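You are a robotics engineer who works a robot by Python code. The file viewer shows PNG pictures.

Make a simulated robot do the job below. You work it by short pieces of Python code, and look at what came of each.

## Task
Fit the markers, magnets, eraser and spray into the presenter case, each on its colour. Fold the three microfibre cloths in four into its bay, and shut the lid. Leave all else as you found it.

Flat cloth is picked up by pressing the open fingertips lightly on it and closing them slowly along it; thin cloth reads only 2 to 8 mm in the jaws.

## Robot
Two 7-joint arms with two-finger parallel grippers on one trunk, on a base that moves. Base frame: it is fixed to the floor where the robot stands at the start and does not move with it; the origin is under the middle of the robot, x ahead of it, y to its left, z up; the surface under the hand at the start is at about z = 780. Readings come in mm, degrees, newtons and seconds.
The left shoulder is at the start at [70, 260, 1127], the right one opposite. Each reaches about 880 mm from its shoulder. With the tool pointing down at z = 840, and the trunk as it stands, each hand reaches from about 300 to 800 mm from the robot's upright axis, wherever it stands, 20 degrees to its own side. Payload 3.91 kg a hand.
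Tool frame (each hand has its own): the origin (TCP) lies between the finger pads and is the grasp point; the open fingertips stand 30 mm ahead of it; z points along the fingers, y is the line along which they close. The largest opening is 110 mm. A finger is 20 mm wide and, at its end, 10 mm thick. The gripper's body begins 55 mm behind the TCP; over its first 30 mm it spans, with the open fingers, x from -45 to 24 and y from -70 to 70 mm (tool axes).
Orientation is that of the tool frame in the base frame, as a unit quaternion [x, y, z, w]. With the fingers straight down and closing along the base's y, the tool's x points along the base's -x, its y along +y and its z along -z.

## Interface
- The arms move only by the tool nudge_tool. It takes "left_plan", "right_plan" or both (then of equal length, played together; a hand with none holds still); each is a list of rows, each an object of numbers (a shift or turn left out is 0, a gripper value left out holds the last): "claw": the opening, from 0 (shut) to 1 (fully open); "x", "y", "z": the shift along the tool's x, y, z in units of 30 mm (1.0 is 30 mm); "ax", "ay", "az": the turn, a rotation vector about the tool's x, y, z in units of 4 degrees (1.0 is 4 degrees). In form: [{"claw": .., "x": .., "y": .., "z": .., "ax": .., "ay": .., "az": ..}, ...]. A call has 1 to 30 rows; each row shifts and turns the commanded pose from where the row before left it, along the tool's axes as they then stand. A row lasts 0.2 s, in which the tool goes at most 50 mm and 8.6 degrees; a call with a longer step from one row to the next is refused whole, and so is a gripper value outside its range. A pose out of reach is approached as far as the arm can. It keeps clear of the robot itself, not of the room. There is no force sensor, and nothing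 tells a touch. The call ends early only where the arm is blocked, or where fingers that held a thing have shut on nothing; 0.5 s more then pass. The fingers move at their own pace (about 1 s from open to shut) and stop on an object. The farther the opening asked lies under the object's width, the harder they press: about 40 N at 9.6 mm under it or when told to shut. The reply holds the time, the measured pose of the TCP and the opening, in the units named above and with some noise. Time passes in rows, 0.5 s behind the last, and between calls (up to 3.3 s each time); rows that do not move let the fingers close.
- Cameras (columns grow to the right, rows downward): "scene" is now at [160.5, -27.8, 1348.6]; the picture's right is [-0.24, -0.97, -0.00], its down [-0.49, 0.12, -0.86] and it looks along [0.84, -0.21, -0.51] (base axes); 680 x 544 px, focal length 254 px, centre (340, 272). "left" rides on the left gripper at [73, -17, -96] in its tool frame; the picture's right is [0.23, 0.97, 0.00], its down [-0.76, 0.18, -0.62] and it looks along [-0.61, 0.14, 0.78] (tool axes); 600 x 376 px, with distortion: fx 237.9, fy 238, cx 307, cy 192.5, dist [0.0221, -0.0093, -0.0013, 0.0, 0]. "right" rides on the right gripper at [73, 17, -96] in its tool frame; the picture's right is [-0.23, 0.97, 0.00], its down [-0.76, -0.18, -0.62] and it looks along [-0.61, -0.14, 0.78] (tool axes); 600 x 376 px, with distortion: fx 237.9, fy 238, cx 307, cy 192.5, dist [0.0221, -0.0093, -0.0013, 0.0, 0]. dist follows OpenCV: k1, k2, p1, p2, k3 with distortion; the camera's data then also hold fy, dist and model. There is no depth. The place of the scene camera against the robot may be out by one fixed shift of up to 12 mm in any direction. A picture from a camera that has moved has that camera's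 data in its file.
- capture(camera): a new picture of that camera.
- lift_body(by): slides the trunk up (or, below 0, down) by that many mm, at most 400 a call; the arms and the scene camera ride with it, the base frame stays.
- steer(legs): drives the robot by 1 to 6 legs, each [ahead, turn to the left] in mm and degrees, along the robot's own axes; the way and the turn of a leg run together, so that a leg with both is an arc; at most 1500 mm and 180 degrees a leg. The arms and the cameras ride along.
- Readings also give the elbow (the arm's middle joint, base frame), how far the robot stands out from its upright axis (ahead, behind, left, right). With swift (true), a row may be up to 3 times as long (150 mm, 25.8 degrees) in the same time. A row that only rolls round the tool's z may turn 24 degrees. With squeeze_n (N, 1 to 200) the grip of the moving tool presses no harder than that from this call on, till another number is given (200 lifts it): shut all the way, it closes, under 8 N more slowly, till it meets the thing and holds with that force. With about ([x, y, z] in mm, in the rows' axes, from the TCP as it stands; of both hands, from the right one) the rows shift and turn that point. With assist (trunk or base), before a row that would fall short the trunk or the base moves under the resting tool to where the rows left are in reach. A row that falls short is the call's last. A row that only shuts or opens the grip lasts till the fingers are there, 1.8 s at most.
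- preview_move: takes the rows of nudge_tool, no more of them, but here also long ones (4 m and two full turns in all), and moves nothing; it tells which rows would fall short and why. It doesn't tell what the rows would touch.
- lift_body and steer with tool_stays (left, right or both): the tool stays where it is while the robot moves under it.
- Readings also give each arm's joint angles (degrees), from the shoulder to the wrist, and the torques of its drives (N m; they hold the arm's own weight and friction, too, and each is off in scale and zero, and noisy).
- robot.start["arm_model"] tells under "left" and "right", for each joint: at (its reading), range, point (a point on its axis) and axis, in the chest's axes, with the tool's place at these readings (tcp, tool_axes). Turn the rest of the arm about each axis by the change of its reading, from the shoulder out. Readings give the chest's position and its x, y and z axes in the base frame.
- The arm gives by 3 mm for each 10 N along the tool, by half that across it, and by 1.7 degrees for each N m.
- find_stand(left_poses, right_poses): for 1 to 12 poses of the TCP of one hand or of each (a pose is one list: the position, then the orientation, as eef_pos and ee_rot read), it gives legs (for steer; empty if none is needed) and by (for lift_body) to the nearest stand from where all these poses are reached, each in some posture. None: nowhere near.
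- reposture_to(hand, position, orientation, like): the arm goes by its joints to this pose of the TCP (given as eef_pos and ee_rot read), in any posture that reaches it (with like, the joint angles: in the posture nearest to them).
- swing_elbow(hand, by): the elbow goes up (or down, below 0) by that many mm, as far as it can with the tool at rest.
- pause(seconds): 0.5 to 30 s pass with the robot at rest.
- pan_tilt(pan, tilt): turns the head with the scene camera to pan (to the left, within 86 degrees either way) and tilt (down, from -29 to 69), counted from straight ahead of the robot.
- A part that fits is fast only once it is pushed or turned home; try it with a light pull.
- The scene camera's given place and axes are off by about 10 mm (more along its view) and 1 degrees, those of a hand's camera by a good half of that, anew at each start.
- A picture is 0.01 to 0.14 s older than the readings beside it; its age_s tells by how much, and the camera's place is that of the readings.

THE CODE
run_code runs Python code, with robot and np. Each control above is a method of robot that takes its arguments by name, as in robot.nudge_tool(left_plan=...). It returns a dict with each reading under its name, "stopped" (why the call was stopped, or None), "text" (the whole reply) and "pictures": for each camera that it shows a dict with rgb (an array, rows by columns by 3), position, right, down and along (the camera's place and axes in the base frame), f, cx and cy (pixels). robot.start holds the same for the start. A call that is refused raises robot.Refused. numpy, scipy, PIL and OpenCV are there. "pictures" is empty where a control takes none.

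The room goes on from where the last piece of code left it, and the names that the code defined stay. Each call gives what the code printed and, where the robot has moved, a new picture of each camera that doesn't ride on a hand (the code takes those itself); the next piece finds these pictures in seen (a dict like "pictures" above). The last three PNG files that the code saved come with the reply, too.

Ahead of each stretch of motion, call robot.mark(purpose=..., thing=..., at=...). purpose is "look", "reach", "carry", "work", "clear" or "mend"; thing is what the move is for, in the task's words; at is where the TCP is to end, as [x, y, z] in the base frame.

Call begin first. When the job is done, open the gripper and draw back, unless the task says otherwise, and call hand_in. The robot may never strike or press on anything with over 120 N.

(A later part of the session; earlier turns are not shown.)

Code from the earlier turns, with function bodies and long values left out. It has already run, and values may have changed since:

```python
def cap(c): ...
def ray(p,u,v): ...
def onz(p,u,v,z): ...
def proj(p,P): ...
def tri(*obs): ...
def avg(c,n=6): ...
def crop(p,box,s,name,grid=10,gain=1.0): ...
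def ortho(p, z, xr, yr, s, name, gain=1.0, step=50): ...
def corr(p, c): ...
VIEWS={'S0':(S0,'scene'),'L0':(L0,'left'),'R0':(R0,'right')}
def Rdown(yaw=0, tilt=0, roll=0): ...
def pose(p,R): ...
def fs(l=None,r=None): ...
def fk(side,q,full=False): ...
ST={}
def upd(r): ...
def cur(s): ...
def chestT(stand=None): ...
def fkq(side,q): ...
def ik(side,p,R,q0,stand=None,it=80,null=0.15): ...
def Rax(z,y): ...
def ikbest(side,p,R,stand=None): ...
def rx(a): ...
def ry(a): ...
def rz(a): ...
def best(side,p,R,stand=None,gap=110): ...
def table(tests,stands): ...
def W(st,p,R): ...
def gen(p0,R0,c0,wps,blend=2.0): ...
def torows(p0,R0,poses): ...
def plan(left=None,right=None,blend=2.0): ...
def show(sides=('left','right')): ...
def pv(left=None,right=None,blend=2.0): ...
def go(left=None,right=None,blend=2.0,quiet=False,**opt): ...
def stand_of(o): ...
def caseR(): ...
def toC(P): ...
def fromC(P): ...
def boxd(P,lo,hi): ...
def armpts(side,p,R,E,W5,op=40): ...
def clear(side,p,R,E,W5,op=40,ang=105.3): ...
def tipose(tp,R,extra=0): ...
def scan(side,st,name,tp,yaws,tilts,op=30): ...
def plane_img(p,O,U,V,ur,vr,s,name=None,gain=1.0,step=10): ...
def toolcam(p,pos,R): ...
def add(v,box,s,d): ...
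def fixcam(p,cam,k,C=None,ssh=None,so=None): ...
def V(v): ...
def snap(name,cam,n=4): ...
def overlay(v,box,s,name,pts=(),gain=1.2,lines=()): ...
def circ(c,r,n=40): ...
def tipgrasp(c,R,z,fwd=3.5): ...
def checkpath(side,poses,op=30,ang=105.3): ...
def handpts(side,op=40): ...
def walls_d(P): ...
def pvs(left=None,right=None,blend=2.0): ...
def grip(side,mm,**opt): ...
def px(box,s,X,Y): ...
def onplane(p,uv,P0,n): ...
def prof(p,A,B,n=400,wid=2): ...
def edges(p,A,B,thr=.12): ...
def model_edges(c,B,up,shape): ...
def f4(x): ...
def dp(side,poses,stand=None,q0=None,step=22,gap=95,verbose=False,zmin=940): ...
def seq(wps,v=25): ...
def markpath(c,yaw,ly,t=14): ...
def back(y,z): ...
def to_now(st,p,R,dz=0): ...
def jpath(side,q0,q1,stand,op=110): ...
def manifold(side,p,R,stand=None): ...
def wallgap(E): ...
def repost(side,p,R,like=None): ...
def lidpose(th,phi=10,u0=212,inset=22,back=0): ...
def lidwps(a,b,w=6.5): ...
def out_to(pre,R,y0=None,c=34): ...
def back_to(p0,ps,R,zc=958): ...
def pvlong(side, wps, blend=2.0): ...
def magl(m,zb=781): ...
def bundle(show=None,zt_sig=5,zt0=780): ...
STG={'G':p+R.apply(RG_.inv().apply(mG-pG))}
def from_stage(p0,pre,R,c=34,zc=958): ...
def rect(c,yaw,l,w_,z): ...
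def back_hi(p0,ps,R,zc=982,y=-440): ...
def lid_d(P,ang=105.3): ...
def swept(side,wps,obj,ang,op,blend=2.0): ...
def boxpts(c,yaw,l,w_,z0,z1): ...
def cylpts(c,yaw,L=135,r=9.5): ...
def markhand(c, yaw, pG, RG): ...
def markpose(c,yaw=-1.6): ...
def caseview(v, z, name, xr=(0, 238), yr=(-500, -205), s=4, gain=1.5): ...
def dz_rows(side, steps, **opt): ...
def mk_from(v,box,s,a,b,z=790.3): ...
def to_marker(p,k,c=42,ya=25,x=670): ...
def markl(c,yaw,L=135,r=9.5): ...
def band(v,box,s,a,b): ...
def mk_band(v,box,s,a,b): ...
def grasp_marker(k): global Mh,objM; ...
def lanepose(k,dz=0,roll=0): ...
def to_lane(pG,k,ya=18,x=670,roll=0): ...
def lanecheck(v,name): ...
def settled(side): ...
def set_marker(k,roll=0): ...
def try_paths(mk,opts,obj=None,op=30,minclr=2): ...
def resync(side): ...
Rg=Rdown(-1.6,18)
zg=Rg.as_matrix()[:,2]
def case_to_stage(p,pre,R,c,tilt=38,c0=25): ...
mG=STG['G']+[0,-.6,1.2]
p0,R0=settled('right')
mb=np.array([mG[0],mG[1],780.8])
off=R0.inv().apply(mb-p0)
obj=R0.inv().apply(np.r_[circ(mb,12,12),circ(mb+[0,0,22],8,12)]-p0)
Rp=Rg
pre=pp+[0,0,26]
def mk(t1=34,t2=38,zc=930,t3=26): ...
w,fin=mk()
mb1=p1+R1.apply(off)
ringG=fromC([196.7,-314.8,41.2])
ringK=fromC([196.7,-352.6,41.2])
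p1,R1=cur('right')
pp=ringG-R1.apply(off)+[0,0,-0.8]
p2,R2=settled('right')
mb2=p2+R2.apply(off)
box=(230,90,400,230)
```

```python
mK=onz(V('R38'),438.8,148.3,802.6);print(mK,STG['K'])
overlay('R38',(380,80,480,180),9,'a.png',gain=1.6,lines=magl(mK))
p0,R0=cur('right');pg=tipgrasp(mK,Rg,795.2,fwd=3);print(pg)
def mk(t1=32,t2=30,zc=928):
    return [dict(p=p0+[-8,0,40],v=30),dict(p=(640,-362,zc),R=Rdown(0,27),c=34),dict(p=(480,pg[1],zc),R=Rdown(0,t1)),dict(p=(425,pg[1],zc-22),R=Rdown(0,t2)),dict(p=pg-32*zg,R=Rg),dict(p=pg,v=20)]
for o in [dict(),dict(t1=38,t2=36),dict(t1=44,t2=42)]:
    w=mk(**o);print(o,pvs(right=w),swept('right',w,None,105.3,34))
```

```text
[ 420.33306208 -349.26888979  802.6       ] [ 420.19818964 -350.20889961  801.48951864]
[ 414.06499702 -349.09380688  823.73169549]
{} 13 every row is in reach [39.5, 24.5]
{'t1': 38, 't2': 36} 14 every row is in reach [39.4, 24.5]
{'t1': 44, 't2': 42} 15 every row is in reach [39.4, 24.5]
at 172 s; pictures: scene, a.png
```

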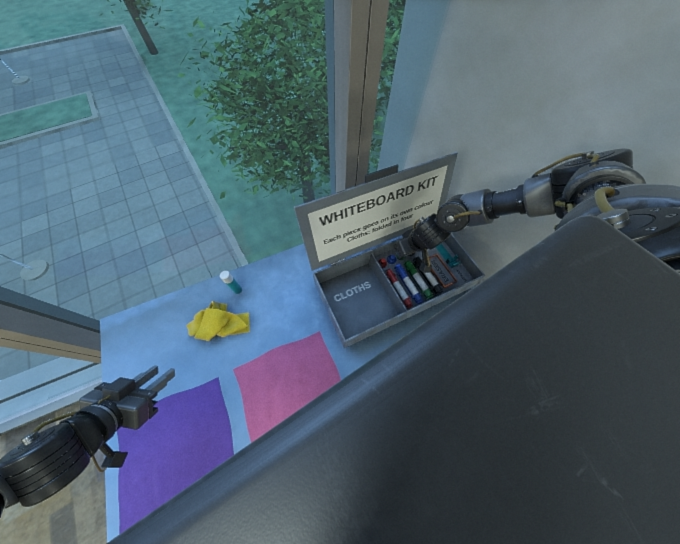

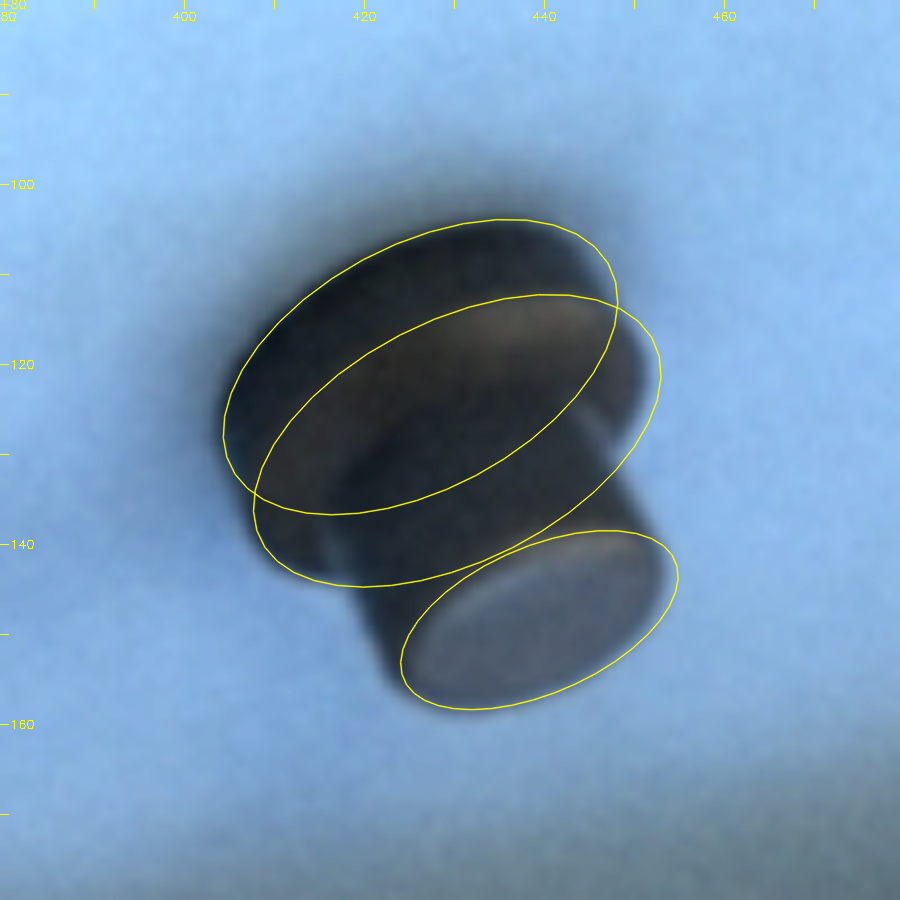

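```python
robot.mark(purpose='clear',thing='green magnet',at=[float(v) for v in p0+[-8,0,40]])
grip('right',25)
mK=mK+[0,-.5,0];pg=tipgrasp(mK,Rg,795.2,fwd=3)
robot.mark(purpose='reach',thing='black magnet',at=[float(v) for v in pg])
w=mk(t1=34,t2=32);go(right=w)
snap('R41','right');overlay('R41',(230,90,400,230),7,'a.png',gain=1.6,lines=magl(mK))
print(settled('right')[0]-pg)
```

```text
grip {'right': 25.3} None
right rows 14 miss [-0.8, -1.3, 0.7] 0.23
right p [413.3, -350.9, 824.4] z [0.308, -0.01, -0.951] y [0.025, 1.0, -0.002] open 33.5 
   q [-2.8, 66.8, -98.5, 109.0, 38.0, -39.8, 75.8] el [381.0, -523.0, 1247.0] 
   tq [-0.57, 20.88, -1.36, 2.7, 0.36, 0.13, 0.07]
t 175.3 base [259.3, 58.4, 6.1] chest [260.2, 63.2, 1423.6] stopped None
[-0.4182551  -1.31719644  0.77429499]
at 175 s; pictures: scene, a.png
```

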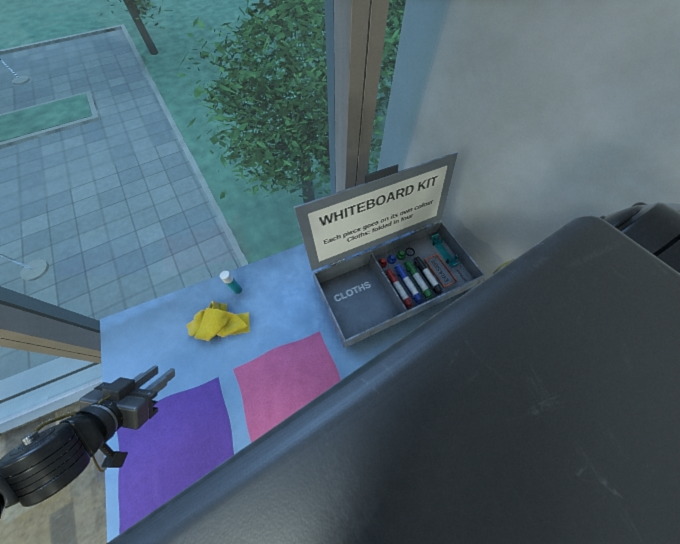

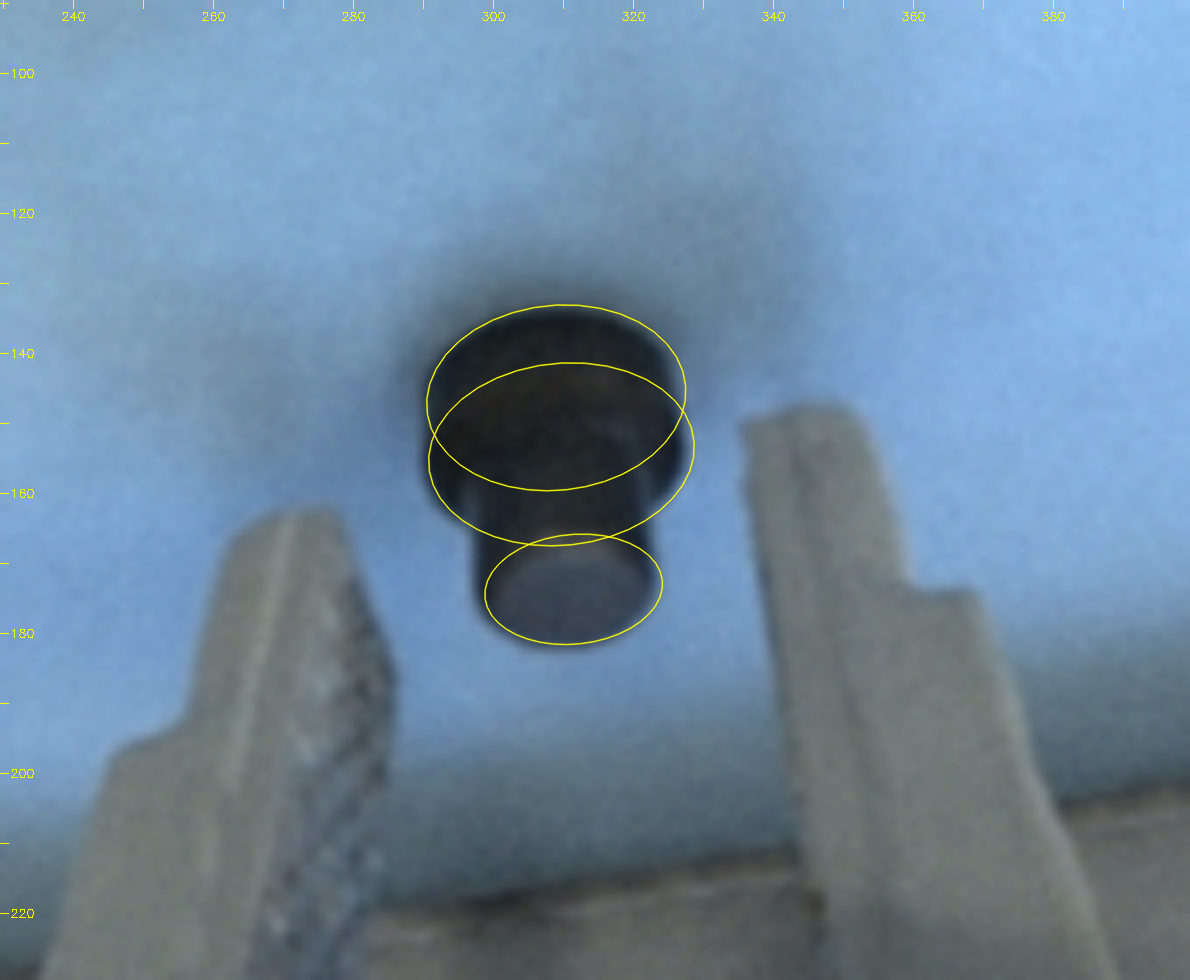

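```python
grip('right',0,squeeze_n=25)
resync('right');p0,R0=cur('right')
mb=np.array([mK[0]+.3,mK[1],780.8]);off=R0.inv().apply(mb-p0);off[1]=0;print('off',off)
obj=R0.inv().apply(np.r_[circ(mb,12,12),circ(mb+[0,0,22],8,12)]-p0)
Rp=Rg;pp=ringK-Rp.apply(off);pre=pp+[0,0,22]
def mk(t1=32,t2=34,zc=930,t3=26):
    w=[dict(p=p0+[-2,0,40],R=Rdown(-1,21),v=30),dict(p=(432,p0[1]-2,zc-18),R=Rdown(0,t1)),dict(p=(485,p0[1]-12,zc),R=Rdown(0,t2)),dict(p=(pre[0]-40,pre[1]+6,zc-10),R=Rdown(0,t3)),dict(p=pre,R=Rp,v=30)]
    return w,[dict(p=pp,v=10)]
w=try_paths(mk,[dict(),dict(t1=36,t2=38)],obj,16)
robot.mark(purpose='carry',thing='black magnet',at=[float(v) for v in pp])
go(right=w)
snap('R42','right');p1,R1=settled('right');mb1=p1+R1.apply(off);print('base',toC(mb1),ST['right_opening'])
box=(230,90,400,230)
overlay('R42',box,7,'a.png',gain=2.0,lines=magl(mb1,mb1[2])+[circ(ringK+[0,0,5],13.5),circ(ringK+[0,0,5],17)])
caseview('R42',47,'b.png',xr=(80,238),yr=(-500,-290),s=5)
```

```text
grip {'right': 14.3} None
off [ 6.83409896  0.         43.63221444]
{} 15 every row is in reach [37.8, 25.5, 40.3, 14.4]
right rows 12 miss [0.0, 0.1, 0.3] 0.17
right p [700.8, -407.5, 887.1] z [0.306, -0.008, -0.952] y [0.028, 1.0, 0.0] open 14.3 
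   q [33.3, 70.9, -80.1, 96.0, -27.9, -26.1, 105.9] el [483.0, -524.0, 1299.0] 
   tq [11.64, 19.6, 5.66, 1.23, 0.54, 0.05, 0.04]
t 179.8 base [259.4, 58.4, 6.1] chest [260.0, 63.2, 1423.5] stopped None
base [ 196.95565865 -352.7392922    63.50783174] 14.3
at 180 s; pictures: scene, a.png, b.png
```

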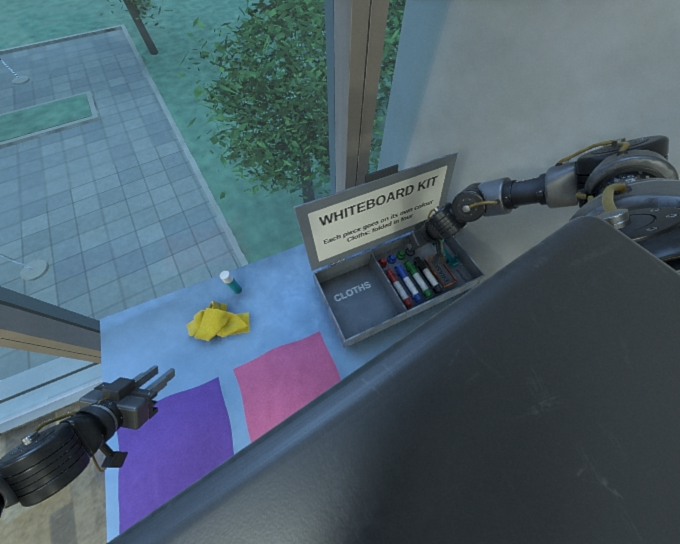

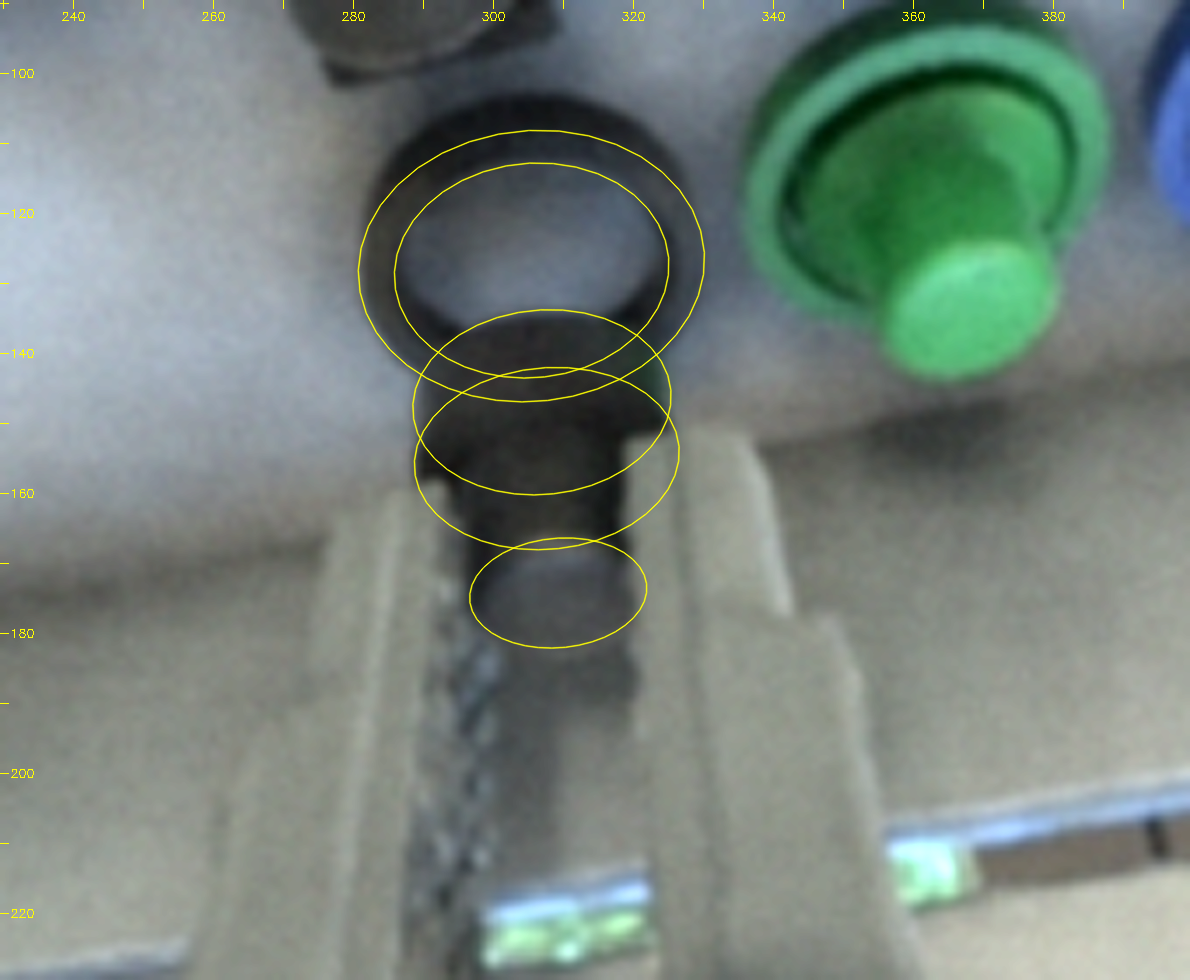

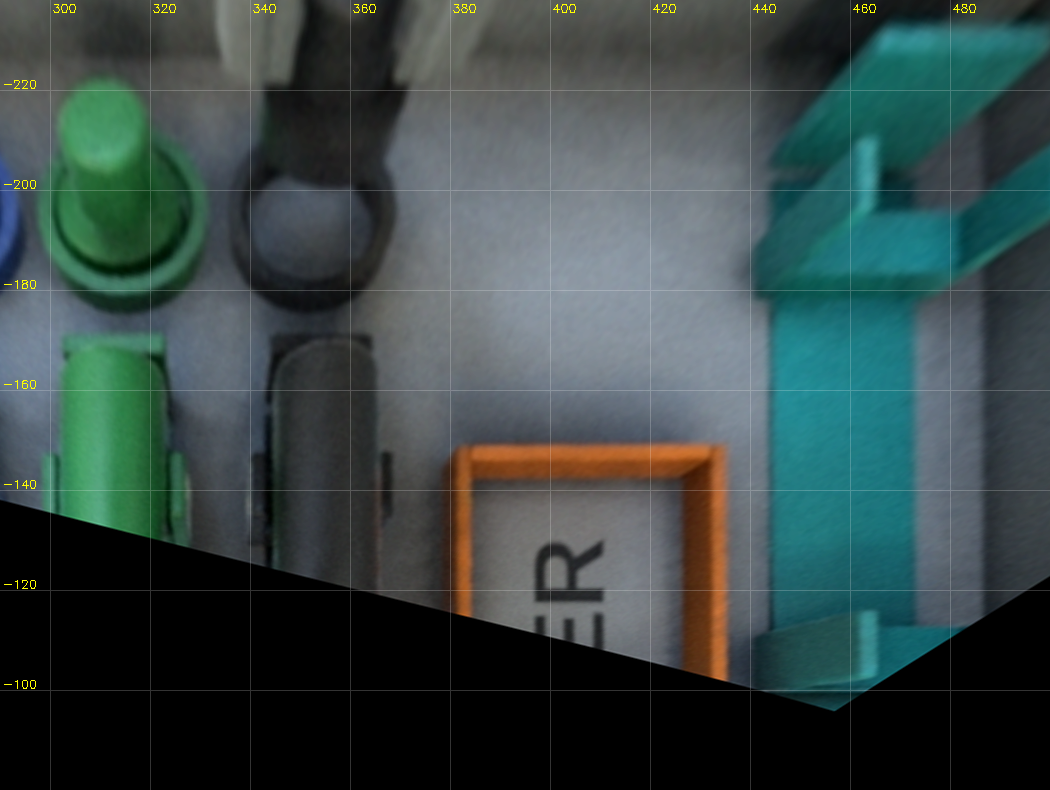

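```python
resync('right');p1,R1=cur('right');pp=ringK-R1.apply(off)+[-.3,0,-0.8]
go(right=[dict(p=pp+[0,0,12],v=14),dict(p=pp,v=8)])
snap('R43','right');p2,R2=settled('right');print(toC(p2+R2.apply(off)))
box=(230,90,400,230);crop(V('R43'),box,5,'a.png',gain=2.0)
E=STG['E']
L=[rect(E,-1.6,110,45,780.8),rect(E,-1.6,110,45,810.8)]
overlay('R38',(20,40,280,260),4.5,'b.png',lines=L)
overlay('R37',(20,0,320,260),4,'c.png',lines=L)
```

```text
right rows 5 miss [-0.0, 0.1, 0.3] 0.2
right p [700.6, -407.4, 864.3] z [0.308, -0.01, -0.951] y [0.027, 1.0, -0.002] open 14.3 
   q [31.6, 68.5, -80.5, 92.1, -25.0, -25.2, 103.8] el [486.0, -517.0, 1284.0] 
   tq [9.9, 18.96, 4.41, 0.65, 0.42, -0.04, -0.07]
t 181.0 base [259.4, 58.4, 6.1] chest [260.1, 63.2, 1423.5] stopped None
[ 196.68577656 -352.56856058   40.6197184 ]
at 181 s; pictures: scene, a.png, b.png, c.png
```

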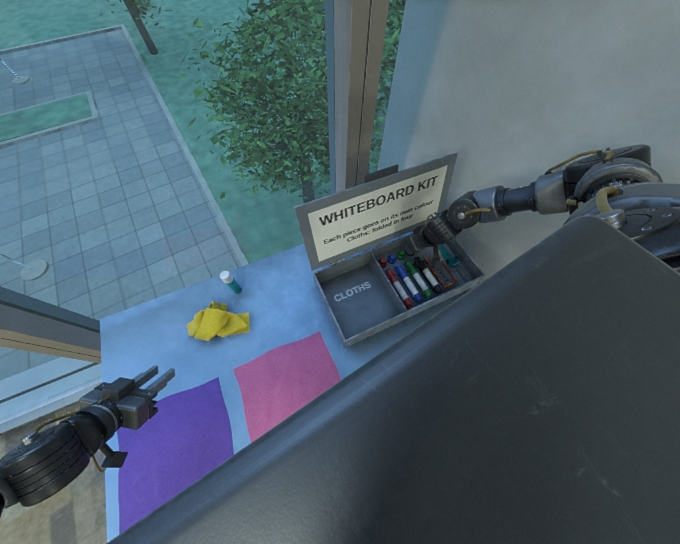

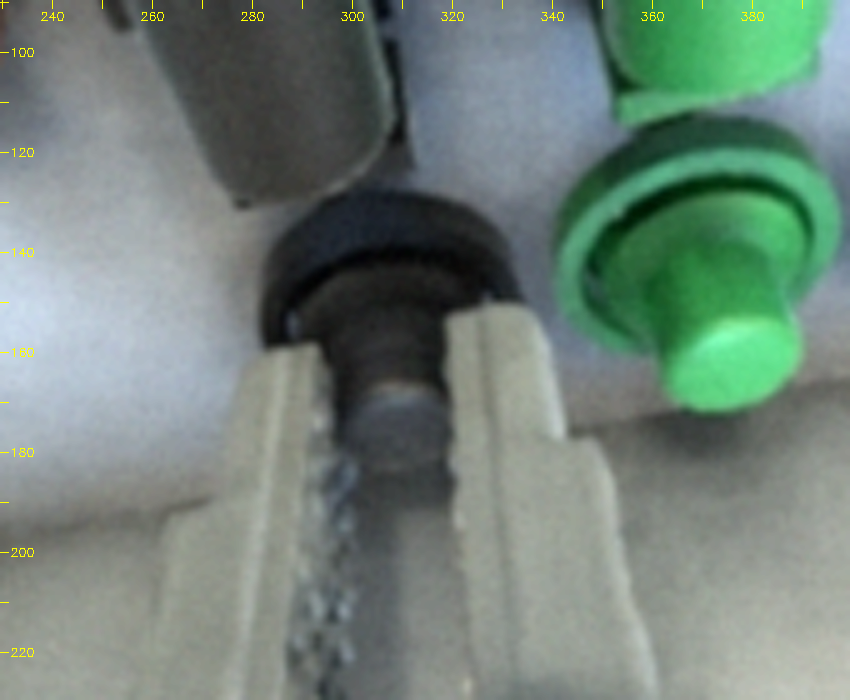

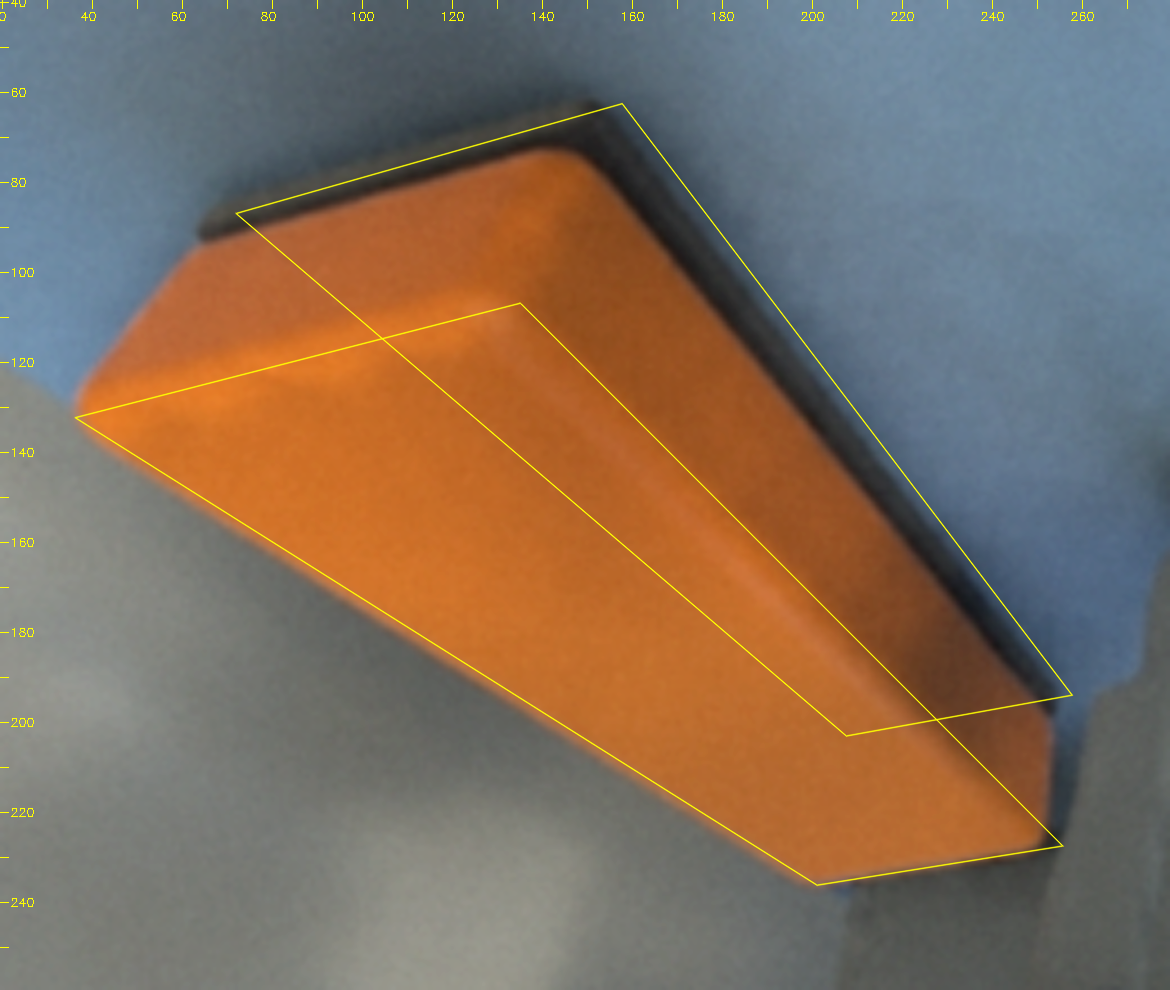

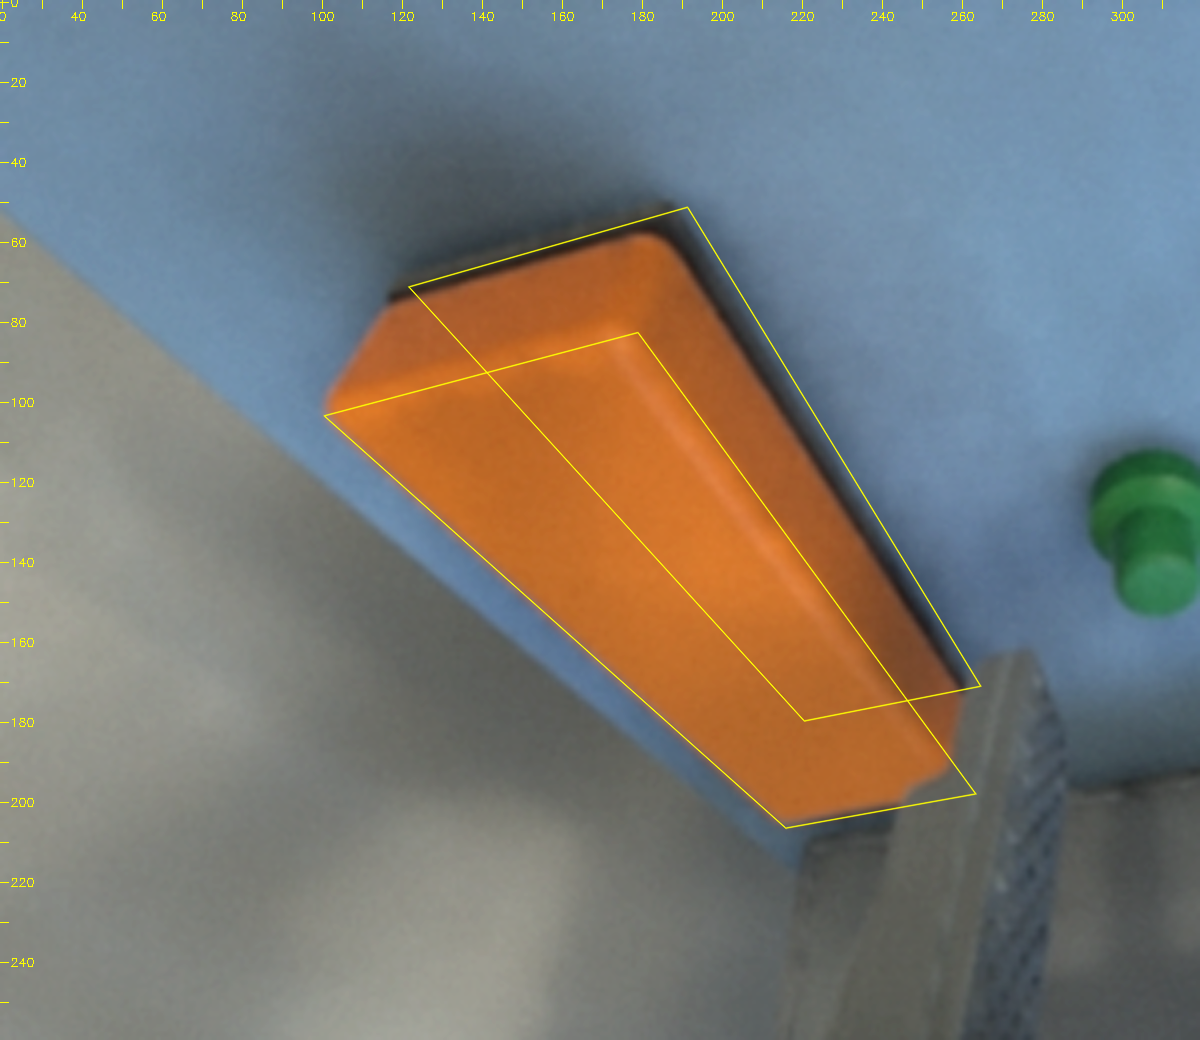

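```python
fr=fromC([90,-408,47]);sc=fromC([145,-460,50])
for n,(p,c) in VIEWS.items():
    v=V(n);u=proj(v,[fr,sc]);d=(fr-v['position'])@np.array(v['along'])
    H,W=p['rgb'].shape[:2]
    if d>0 and 0<u[0,0]<W and 0<u[0,1]<H: print(n,toC(v['position']).round(),u.round().tolist(),round(d))
```

```text
S0 [-355.   16.  573.] [[449.0, 334.0], [453.0, 318.0]] 726
L0 [-137.   61.  551.] [[33.0, 61.0], [13.0, 84.0]] 451
R0 [-130. -371.  505.] [[313.0, 137.0], [295.0, 164.0]] 496
S1 [-379.   43.  523.] [[517.0, 215.0], [530.0, 199.0]] 650
S2 [-379.   43.  766.] [[474.0, 266.0], [485.0, 253.0]] 857
L1 [-137.   61.  793.] [[113.0, 42.0], [96.0, 59.0]] 638
R1 [-130. -371.  748.] [[312.0, 99.0], [299.0, 121.0]] 685
L2 [-171.  445.  298.] [[194.0, 242.0], [203.0, 250.0]] 823
S3 [-140.   -9.  767.] [[423.0, 290.0], [427.0, 271.0]] 810
L3 [217. 268. 298.] [[188.0, 219.0], [209.0, 230.0]] 652
R3 [ -82. -370.  696.] [[325.0, 85.0], [316.0, 113.0]] 611
L4 [260. 156. 140.] [[170.0, 248.0], [201.0, 257.0]] 508
L5 [261. 134.  97.] [[160.0, 264.0], [193.0, 273.0]] 471
S4 [-140.   -9.  768.] [[423.0, 290.0], [427.0, 271.0]] 811
S5 [-140.   -9.  767.] [[423.0, 290.0], [427.0, 271.0]] 810
S6 [-130.   83.  814.] [[441.0, 270.0], [444.0, 251.0]] 871
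R6 [-210. -238.  156.] [[198.0, 137.0], [188.0, 154.0]] 322
S7 [-133.   82.  814.] [[440.0, 269.0], [444.0, 251.0]] 872
L15 [ 79. 116. 105.] [[268.0, 34.0], [281.0, 4.0]] 436
S8 [-133.   82.  814.] [[440.0, 269.0], [444.0, 251.0]] 871
R8 [-212. -239.  156.] [[198.0, 137.0], [188.0, 153.0]] 323
R11 [-191. -359.  122.] [[312.0, 311.0], [280.0, 329.0]] 264
R14 [-192. -288.  123.] [[252.0, 316.0], [231.0, 333.0]] 275
R17 [-204. -430.  126.] [[385.0, 305.0], [345.0, 324.0]] 265
R20 [-213. -387.  207.] [[310.0, 124.0], [284.0, 148.0]] 330
R21 [  17. -335.  215.] [[233.0, 123.0], [207.0, 189.0]] 182
R22 [   1. -334.  169.] [[229.0, 178.0], [201.0, 239.0]] 159
R23 [   1. -333.  168.] [[229.0, 178.0], [201.0, 239.0]] 160
R24 [   1. -334.  172.] [[230.0, 175.0], [202.0, 237.0]] 162
S9 [-133.   83.  814.] [[440.0, 269.0], [444.0, 251.0]] 872
R27 [ -15. -225.  185.] [[94.0, 182.0], [98.0, 230.0]] 189
R28 [ -13. -225.  156.] [[73.0, 214.0], [82.0, 260.0]] 169
R31 [ -17. -297.  181.] [[187.0, 159.0], [173.0, 211.0]] 181
R32 [ -14. -296.  155.] [[175.0, 186.0], [162.0, 236.0]] 164
R33 [107. 233. 148.] [[262.0, 193.0], [-92.0, 247.0]] 185
R35 [ -17. -259.  185.] [[145.0, 164.0], [140.0, 213.0]] 190
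R36 [ -14. -258.  155.] [[126.0, 194.0], [125.0, 242.0]] 170
R37 [-214. -356.  144.] [[315.0, 261.0], [289.0, 278.0]] 310
R38 [-202. -356.  109.] [[316.0, 285.0], [287.0, 300.0]] 283
S10 [-133.   83.  813.] [[440.0, 269.0], [444.0, 251.0]] 871
R41 [-204. -286.  110.] [[260.0, 292.0], [240.0, 305.0]] 294
at 181 s; pictures: none, as the robot has not moved
```

```python
caseview('R21',48,'a.png',xr=(20,238),yr=(-500,-340),s=5,gain=1.4)
caseview('R22',48,'b.png',xr=(20,238),yr=(-500,-340),s=5,gain=1.4)
crop(V('R21'),(100,30,320,260),5,'c.png',gain=1.5)
```

```text
at 181 s; pictures: a.png, b.png, c.png
```

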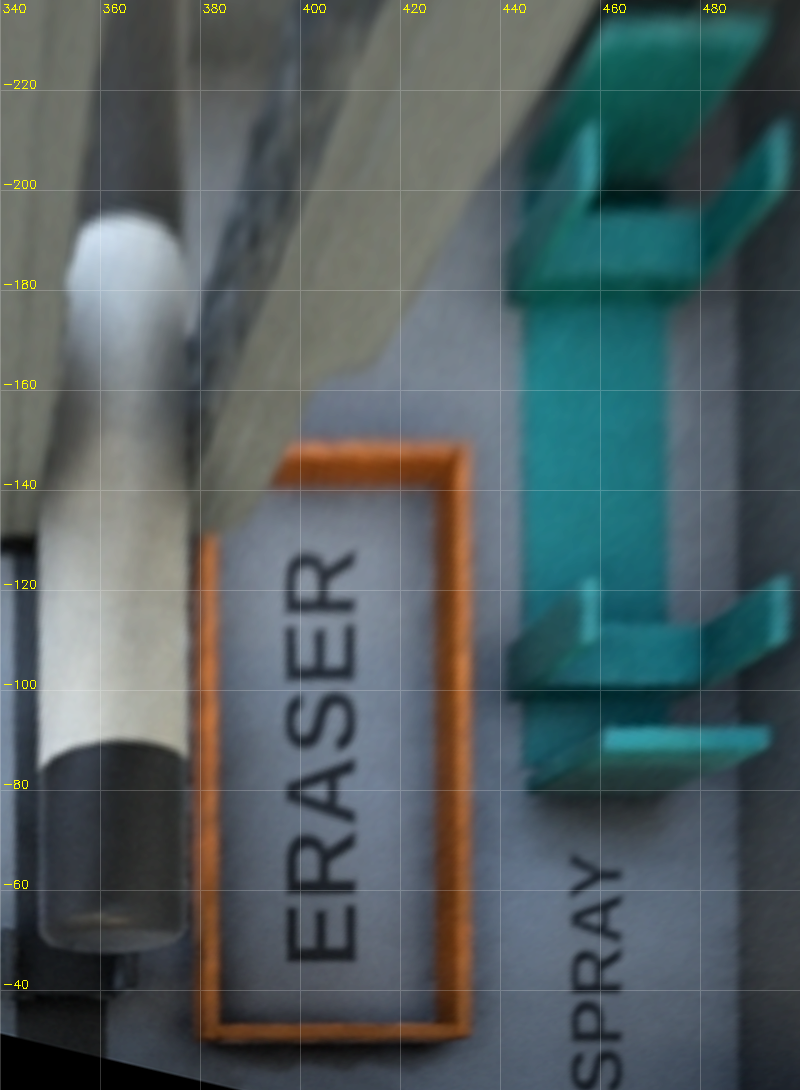

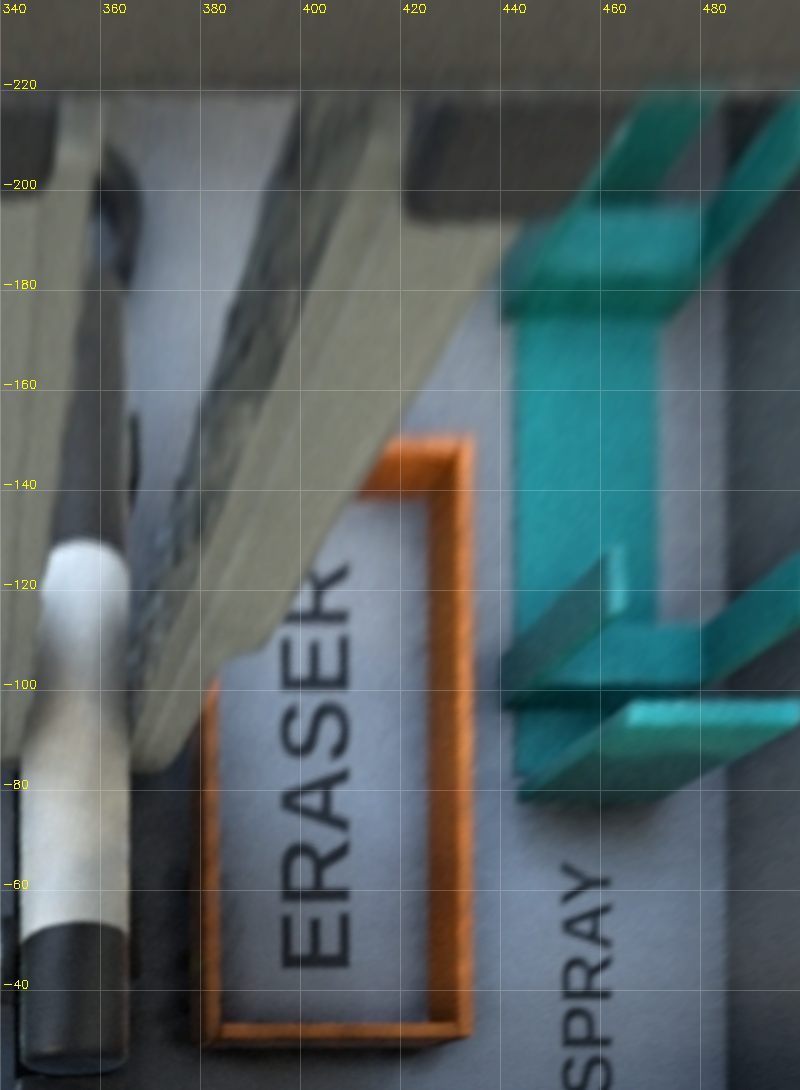

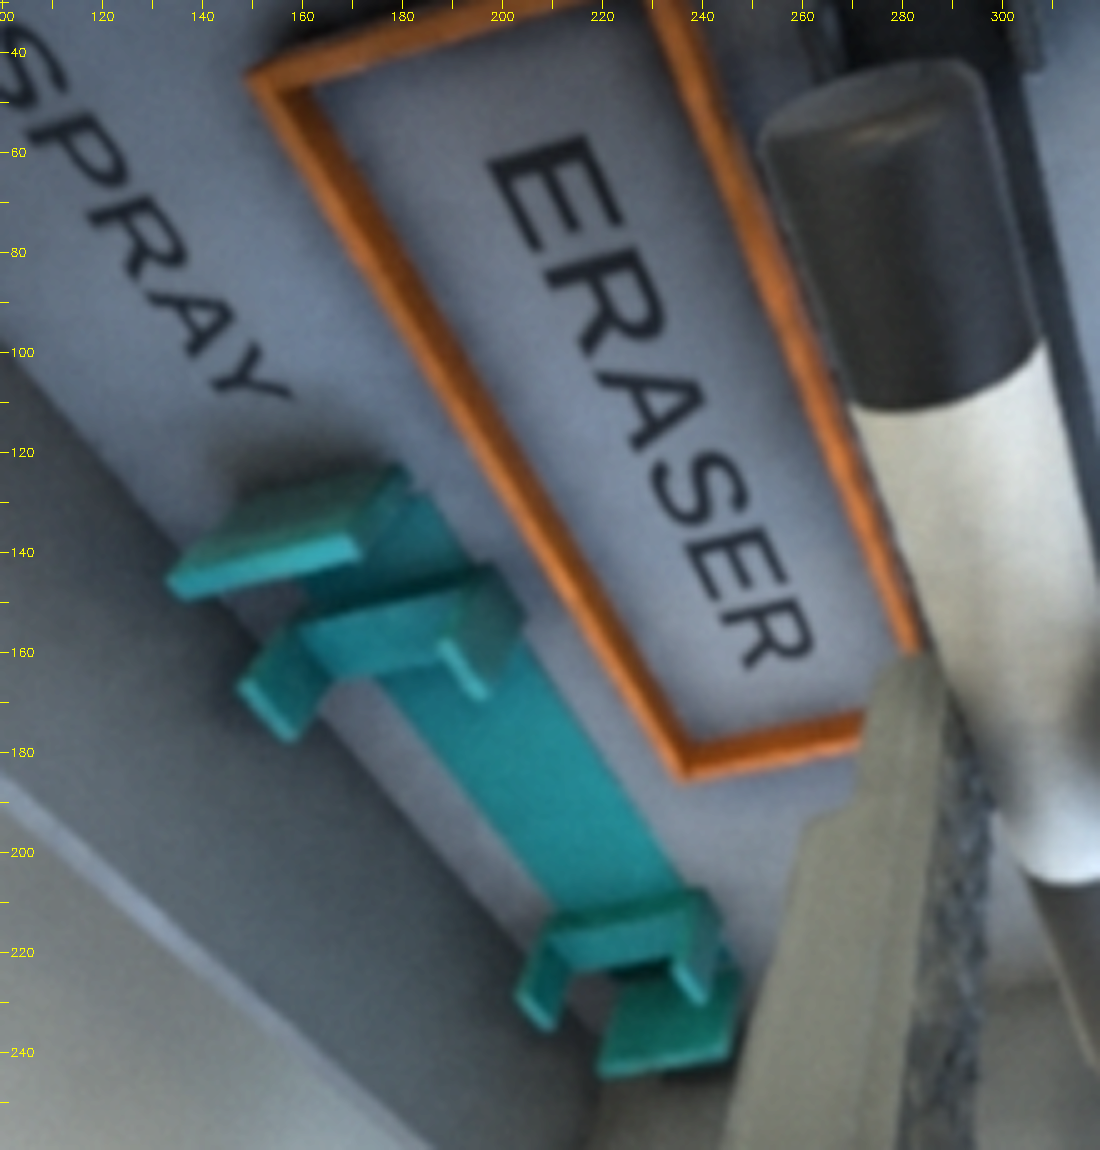

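```python
E=np.array([402.8,-495.8,810.8]);Re=Rdown(-1.6,14);ze=Re.as_matrix()[:,2]
resync('right');p0,R0=cur('right');pg=tipgrasp(E,Re,796,fwd=2);print(pg)
def mk(t1=30,t2=26,zc=928):
    return [dict(p=p0+[-8,0,40],v=30),dict(p=(640,-425,zc),R=Rdown(0,25),c=50),dict(p=(480,pg[1]+6,zc),R=Rdown(0,t1),c=64),dict(p=(415,pg[1],zc-22),R=Rdown(0,t2)),dict(p=pg-36*ze,R=Re),dict(p=pg,v=20)]
for o in [dict(),dict(t1=24,t2=20),dict(t1=36,t2=32)]:
    w=mk(**o);print(o,pvs(right=w),swept('right',w,None,105.3,64))
```

```text
[ 397.54439301 -495.6531976   825.10887179]
{} 14 every row is in reach [40.8, 25.4]
{'t1': 24, 't2': 20} 14 every row is in reach [40.8, 25.5]
{'t1': 36, 't2': 32} 15 every row is in reach [40.8, 25.8]
at 181 s; pictures: scene
```

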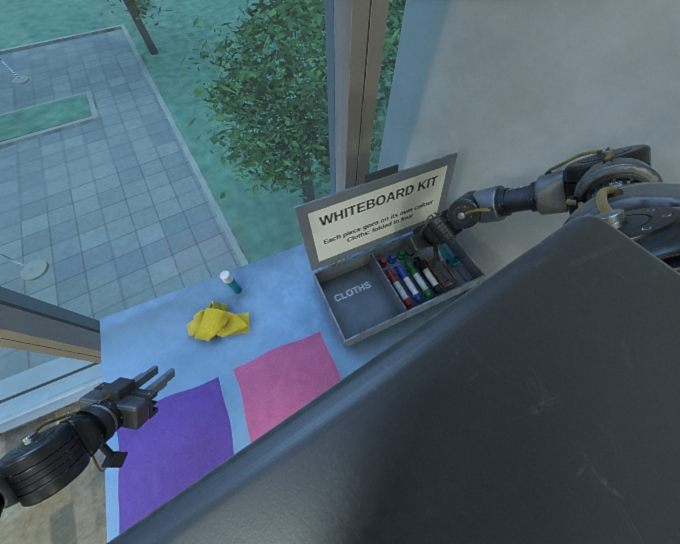

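```python
robot.mark(purpose='clear',thing='black magnet',at=[float(v) for v in p0+[-8,0,40]])
grip('right',25)
robot.mark(purpose='reach',thing='eraser',at=[float(v) for v in pg])
w=mk(t1=26,t2=22);go(right=w)
snap('R44','right');L=[rect(E,-1.6,110,45,780.8),rect(E,-1.6,110,45,810.8)]
overlay('R44',(150,0,450,280),3.6,'a.png',lines=L)
print(settled('right')[0]-pg)
```

```text
grip {'right': 25.3} None
right rows 14 miss [-0.4, 1.6, -0.8] 0.26
right p [397.1, -494.1, 824.3] z [0.242, -0.006, -0.97] y [0.032, 0.999, 0.002] open 63.2 
   q [1.5, 76.2, -105.0, 93.1, 28.3, -18.0, 93.3] el [392.0, -546.0, 1305.0] 
   tq [-0.76, 27.22, -2.05, 0.69, 0.25, -0.06, 0.04]
t 184.7 base [259.4, 58.4, 6.1] chest [259.9, 63.2, 1424.8] stopped None
[-0.12713252  1.50465354 -0.86871595]
at 185 s; pictures: scene, a.png
```

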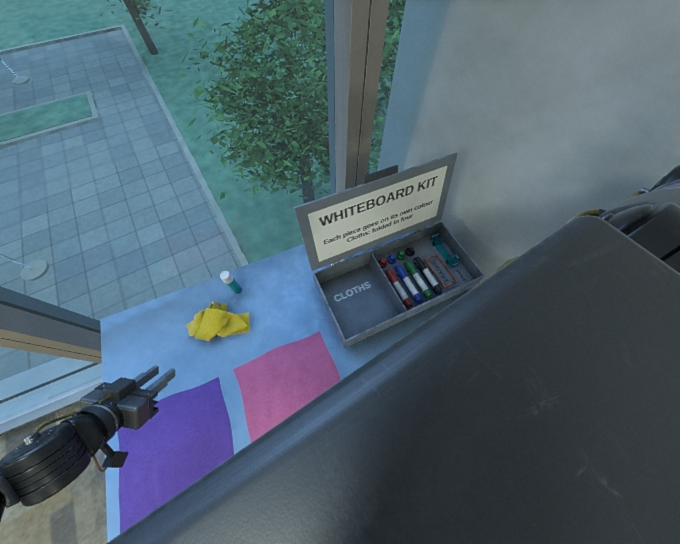

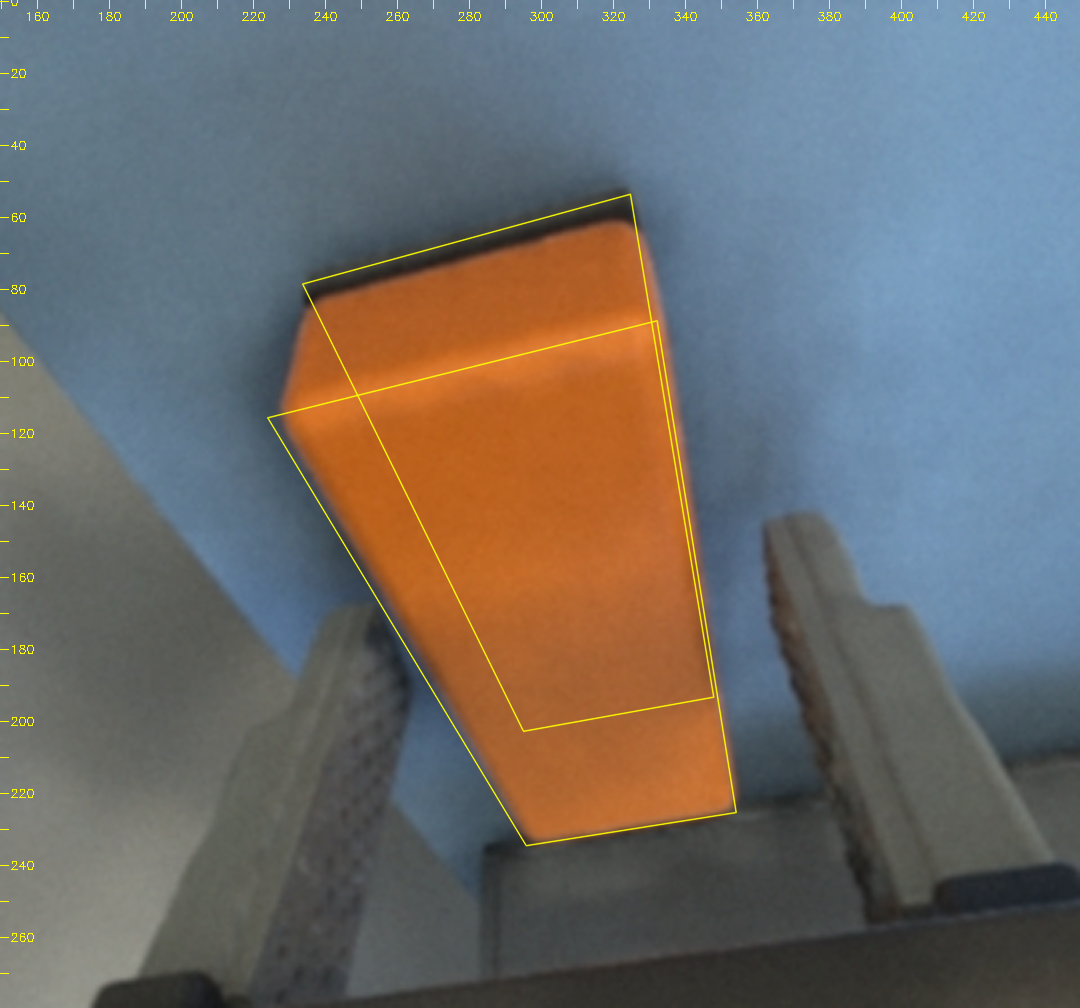

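```python
grip('right',0,squeeze_n=30)
resync('right');p0,R0=cur('right')
eb=np.array([E[0],E[1],780.8]);off=R0.inv().apply(eb-p0);off[1]=0;print('off',off)
obj=R0.inv().apply(boxpts(E,-1.6,110,45,780.8,810.8)-p0)
FR=fromC([89.8,-407.4,41.2]);Rp=Re;pp=FR-Rp.apply(off);pre=pp+[0,0,22];print(pp)
def mk(t1=20,t2=22,zc=945,t3=16):
    w=[dict(p=p0+[0,0,45],R=Rdown(-1.6,16),v=34),dict(p=(415,p0[1]+2,zc-8),R=Rdown(-1.6,t1)),dict(p=(485,p0[1]+14,zc),R=Rdown(-1.6,t2)),dict(p=(pre[0]-4,pre[1],zc-5),R=Rdown(-1.6,t3)),dict(p=pre,R=Rp,v=30)]
    return w,[dict(p=pp,v=10)]
for o in [dict(),dict(t1=26,t2=28,zc=950),dict(t1=32,t2=34,zc=955)]:
    w,fin=mk(**o);print(o,pvs(right=w+fin),swept('right',w+fin,obj,105.3,45))
```

```text
grip {'right': 43.9} None
off [ 5.78624391  0.         43.38304374]
[ 594.51067528 -459.41224017  864.69420103]
{} 13 every row is in reach [136.3, 41.9, 96.6, 21.1]
{'t1': 26, 't2': 28, 'zc': 950} 14 every row is in reach [136.3, 46.7, 96.6, 25.6]
{'t1': 32, 't2': 34, 'zc': 955} 14 every row is in reach [136.3, 47.0, 96.6, 28.4]
at 186 s; pictures: scene
```

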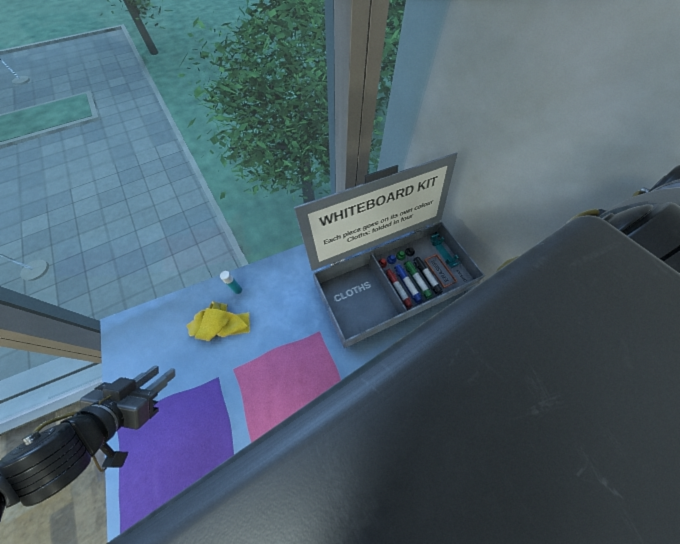

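```python
robot.mark(purpose='carry',thing='eraser',at=[float(v) for v in pp])
w,fin=mk(t1=22,t2=24);go(right=w)
snap('R45','right');p1,R1=settled('right');eb1=p1+R1.apply(off);print('base',toC(eb1),ST['right_opening'])
L=[rect(eb1,-1.6,110,45,eb1[2]),rect(eb1,-1.6,110,45,eb1[2]+30)]
L2=[rect(FR,-1.6,113,48,828.8),rect(FR,-1.6,119,54,828.8)]
overlay('R45',(180,0,420,260),4,'a.png',lines=L+L2,gain=1.5)
crop(V('R45'),(180,0,420,260),4,'b.png',gain=1.5)
```

```text
right rows 11 miss [-0.6, 0.1, 0.3] 0.2
right p [593.9, -459.3, 887.0] z [0.242, -0.003, -0.97] y [0.028, 1.0, 0.003] open 43.9 
   q [18.2, 81.0, -79.4, 101.8, -15.9, -22.0, 101.5] el [431.0, -551.0, 1342.0] 
   tq [6.83, 26.11, 4.2, 1.31, 0.39, -0.06, 0.13]
t 188.4 base [259.4, 58.4, 6.1] chest [260.1, 63.1, 1424.8] stopped None
base [  89.60788778 -407.1893254    63.61839779] 43.9
at 188 s; pictures: scene, a.png, b.png
```

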